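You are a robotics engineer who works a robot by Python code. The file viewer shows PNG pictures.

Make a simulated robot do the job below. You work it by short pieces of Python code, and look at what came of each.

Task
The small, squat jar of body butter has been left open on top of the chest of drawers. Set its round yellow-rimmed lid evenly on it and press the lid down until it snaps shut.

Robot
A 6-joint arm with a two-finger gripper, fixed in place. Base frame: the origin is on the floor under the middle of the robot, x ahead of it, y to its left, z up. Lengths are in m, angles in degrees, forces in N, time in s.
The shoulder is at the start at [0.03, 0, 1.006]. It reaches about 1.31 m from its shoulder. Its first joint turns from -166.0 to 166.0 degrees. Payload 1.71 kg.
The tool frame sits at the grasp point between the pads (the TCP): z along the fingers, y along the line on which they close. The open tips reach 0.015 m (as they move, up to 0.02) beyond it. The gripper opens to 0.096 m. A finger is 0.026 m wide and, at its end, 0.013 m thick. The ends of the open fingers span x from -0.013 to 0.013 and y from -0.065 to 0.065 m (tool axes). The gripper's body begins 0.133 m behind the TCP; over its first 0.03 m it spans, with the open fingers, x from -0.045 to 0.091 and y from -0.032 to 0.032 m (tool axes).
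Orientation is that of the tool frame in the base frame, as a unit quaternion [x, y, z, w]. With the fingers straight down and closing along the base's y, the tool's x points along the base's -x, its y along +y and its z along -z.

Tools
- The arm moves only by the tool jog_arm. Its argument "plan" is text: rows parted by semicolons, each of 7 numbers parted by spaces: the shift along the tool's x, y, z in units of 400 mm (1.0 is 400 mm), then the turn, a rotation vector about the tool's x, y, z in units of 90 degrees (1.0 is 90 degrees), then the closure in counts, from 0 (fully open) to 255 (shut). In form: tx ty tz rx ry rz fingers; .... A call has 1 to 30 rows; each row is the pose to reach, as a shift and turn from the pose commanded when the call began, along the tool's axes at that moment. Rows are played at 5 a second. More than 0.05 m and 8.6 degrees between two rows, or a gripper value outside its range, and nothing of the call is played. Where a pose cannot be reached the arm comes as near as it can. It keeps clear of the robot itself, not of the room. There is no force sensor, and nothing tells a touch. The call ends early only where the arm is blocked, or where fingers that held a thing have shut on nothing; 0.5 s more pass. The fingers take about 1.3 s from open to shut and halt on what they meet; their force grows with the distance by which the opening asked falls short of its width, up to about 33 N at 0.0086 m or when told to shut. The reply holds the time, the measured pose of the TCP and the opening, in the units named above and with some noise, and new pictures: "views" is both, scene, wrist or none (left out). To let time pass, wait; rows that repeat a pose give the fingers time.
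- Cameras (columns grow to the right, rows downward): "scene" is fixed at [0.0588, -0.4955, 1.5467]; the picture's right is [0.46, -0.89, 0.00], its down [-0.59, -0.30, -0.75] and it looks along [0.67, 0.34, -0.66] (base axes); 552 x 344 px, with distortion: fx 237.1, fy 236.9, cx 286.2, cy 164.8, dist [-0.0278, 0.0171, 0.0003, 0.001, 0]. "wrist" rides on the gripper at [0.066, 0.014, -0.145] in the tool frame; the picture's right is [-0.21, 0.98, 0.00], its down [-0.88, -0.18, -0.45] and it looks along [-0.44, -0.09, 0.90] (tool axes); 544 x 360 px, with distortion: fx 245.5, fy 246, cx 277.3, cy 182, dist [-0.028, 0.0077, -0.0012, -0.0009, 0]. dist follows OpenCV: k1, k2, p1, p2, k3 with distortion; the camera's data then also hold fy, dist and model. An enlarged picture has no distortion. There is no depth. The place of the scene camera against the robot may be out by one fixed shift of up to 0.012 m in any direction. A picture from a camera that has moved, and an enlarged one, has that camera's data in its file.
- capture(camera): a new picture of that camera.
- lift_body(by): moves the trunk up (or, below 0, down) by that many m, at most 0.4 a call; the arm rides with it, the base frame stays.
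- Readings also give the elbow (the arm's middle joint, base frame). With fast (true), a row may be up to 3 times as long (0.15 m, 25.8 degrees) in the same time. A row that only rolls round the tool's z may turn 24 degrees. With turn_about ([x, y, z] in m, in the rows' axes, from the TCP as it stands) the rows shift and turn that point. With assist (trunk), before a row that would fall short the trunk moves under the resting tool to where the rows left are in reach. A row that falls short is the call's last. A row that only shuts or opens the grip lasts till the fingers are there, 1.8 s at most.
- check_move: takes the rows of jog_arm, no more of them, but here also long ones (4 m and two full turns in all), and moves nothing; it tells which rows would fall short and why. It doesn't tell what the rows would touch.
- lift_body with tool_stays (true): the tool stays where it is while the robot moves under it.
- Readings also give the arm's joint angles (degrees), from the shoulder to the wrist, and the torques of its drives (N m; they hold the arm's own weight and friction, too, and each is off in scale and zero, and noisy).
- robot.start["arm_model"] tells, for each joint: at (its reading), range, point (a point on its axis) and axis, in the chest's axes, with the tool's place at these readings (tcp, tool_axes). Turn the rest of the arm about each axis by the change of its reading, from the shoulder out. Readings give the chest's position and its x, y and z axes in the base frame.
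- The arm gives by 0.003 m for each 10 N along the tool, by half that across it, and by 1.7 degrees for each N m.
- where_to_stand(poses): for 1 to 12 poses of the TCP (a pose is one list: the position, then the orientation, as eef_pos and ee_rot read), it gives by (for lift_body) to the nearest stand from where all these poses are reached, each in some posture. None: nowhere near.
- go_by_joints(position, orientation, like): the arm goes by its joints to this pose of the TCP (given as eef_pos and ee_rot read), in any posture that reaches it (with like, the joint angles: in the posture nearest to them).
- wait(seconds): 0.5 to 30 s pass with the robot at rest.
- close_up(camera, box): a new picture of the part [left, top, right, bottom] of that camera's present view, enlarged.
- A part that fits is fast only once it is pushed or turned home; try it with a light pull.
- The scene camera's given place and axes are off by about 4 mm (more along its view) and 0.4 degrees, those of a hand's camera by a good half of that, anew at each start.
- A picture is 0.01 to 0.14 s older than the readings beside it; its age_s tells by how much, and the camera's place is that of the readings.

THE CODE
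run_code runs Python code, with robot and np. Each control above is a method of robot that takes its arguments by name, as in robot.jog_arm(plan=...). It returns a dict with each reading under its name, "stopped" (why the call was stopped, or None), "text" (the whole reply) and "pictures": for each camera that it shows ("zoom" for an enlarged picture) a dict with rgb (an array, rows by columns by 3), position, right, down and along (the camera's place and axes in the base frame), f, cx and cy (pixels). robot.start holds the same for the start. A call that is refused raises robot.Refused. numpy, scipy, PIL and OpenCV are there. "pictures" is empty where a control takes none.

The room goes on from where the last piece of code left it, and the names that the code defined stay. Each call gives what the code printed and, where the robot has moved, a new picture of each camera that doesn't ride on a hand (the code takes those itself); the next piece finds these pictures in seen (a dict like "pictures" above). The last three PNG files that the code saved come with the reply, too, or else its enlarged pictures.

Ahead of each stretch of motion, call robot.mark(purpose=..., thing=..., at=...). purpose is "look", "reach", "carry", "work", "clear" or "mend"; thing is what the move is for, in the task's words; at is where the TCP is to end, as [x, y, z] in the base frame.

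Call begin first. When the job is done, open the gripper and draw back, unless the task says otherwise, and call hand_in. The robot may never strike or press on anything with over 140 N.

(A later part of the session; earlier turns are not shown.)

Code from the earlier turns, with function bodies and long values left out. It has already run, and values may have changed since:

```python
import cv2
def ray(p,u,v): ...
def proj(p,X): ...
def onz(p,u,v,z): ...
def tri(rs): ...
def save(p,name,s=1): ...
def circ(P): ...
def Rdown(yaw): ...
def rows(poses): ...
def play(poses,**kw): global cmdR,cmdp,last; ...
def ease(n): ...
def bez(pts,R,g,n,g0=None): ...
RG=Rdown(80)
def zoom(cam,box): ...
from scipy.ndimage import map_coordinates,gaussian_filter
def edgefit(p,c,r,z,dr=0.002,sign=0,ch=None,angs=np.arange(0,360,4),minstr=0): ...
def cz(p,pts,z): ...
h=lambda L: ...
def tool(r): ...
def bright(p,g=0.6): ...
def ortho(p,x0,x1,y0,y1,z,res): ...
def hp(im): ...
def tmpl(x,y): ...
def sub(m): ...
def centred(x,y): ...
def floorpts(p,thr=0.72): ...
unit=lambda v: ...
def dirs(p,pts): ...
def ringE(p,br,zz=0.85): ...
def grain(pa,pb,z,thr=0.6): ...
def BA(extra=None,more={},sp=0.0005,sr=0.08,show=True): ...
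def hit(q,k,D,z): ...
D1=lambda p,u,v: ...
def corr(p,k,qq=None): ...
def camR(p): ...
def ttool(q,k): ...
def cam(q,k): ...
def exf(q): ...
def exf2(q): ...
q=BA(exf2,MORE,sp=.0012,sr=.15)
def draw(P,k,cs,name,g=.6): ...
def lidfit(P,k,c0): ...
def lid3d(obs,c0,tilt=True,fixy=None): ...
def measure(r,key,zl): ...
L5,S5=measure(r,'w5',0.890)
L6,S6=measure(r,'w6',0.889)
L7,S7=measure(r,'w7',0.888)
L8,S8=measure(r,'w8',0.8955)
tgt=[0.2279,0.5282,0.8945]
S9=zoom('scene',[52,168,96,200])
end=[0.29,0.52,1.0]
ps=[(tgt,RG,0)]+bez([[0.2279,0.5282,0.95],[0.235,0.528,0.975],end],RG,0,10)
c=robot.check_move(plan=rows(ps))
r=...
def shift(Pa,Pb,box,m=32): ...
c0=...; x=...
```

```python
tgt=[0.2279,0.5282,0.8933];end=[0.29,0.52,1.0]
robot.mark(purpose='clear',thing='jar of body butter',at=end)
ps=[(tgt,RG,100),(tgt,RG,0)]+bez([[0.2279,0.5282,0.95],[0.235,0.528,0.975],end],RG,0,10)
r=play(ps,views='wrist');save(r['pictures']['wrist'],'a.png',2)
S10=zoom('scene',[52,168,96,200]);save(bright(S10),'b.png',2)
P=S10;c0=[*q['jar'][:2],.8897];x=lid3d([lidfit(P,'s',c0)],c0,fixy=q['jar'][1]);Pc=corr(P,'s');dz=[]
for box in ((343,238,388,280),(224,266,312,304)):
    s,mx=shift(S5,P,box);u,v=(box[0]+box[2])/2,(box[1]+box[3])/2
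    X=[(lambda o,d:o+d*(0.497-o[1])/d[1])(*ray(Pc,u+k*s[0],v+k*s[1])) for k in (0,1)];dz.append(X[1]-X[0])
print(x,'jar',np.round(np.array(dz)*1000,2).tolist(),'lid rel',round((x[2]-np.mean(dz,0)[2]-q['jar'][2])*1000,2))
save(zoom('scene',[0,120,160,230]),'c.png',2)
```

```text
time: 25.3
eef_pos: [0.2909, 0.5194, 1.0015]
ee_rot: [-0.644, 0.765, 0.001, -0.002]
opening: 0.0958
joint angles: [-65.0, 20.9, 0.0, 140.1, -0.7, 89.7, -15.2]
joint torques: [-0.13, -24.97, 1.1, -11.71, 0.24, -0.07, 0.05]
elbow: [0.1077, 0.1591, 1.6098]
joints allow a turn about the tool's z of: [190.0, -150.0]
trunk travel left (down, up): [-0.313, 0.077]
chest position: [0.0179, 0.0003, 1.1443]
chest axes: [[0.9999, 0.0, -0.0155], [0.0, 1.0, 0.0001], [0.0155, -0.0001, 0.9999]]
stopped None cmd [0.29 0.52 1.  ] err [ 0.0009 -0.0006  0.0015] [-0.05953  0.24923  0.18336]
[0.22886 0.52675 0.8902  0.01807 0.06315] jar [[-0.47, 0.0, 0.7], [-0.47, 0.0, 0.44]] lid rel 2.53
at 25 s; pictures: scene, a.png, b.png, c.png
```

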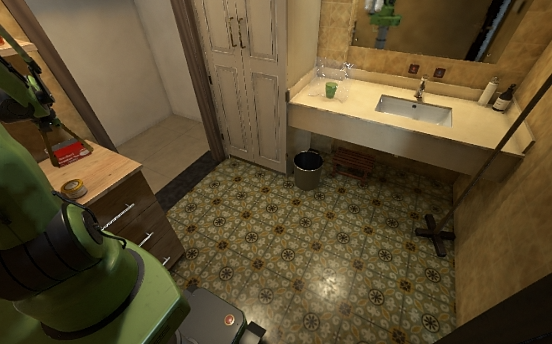

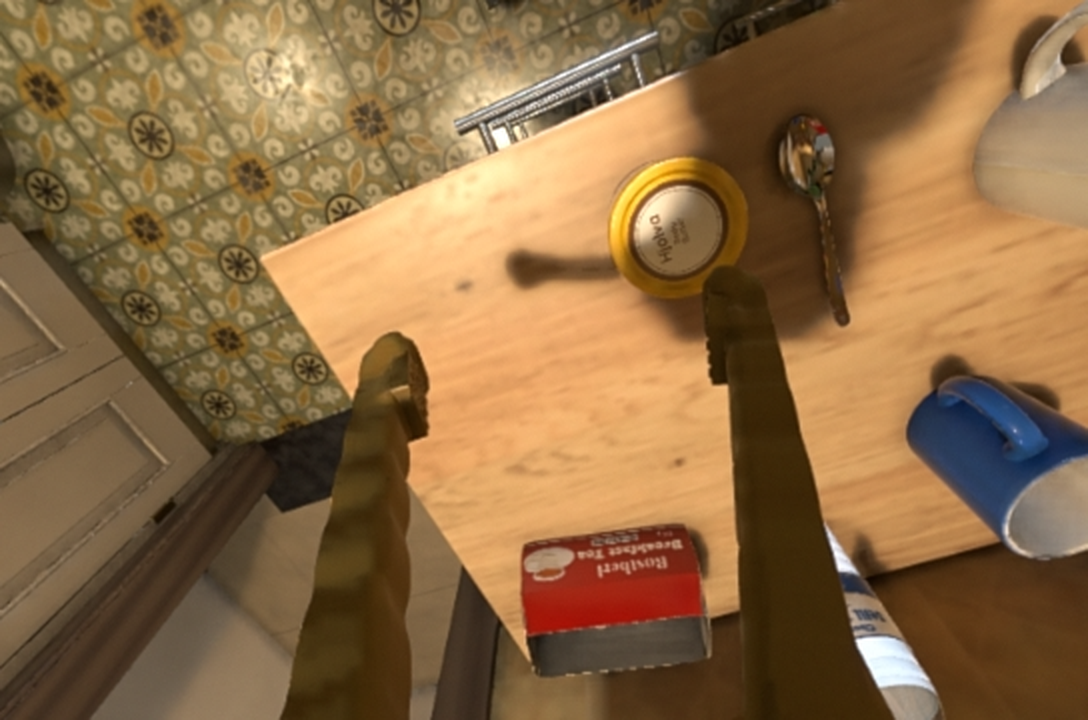

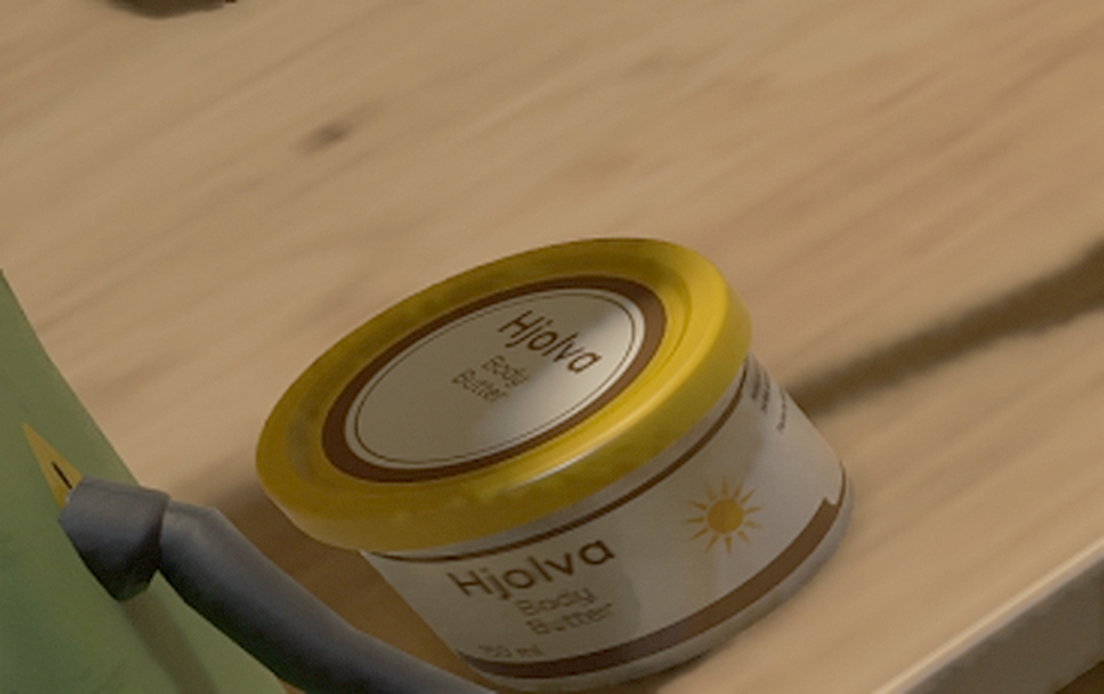

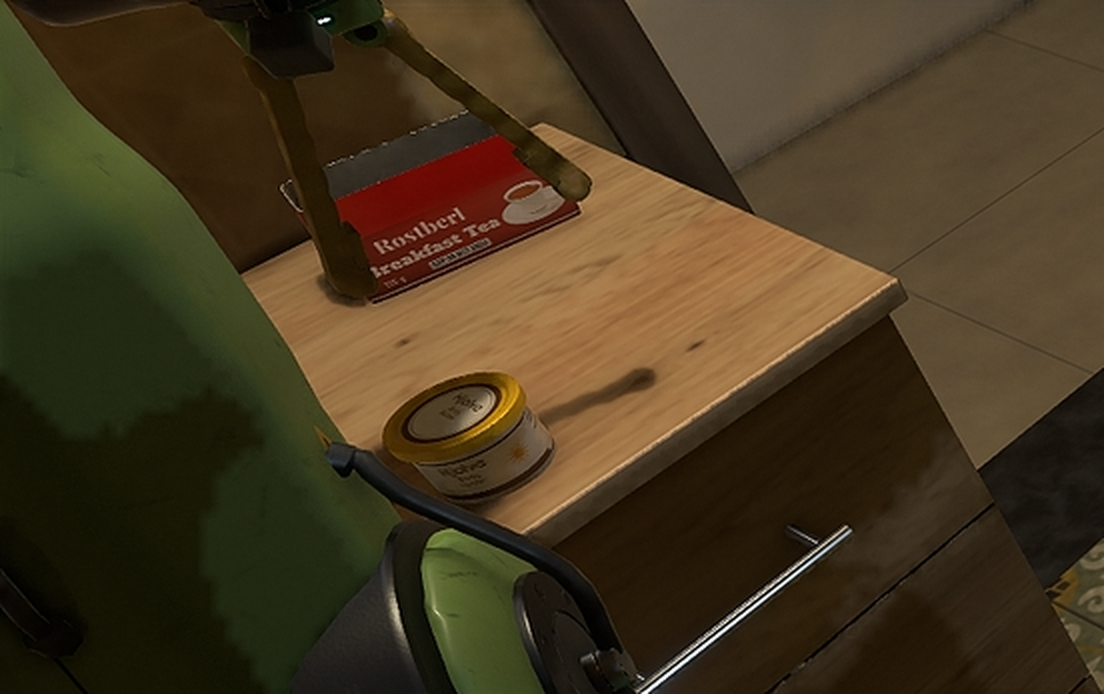

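Request:
hand_in()

```text
Handed in.
```

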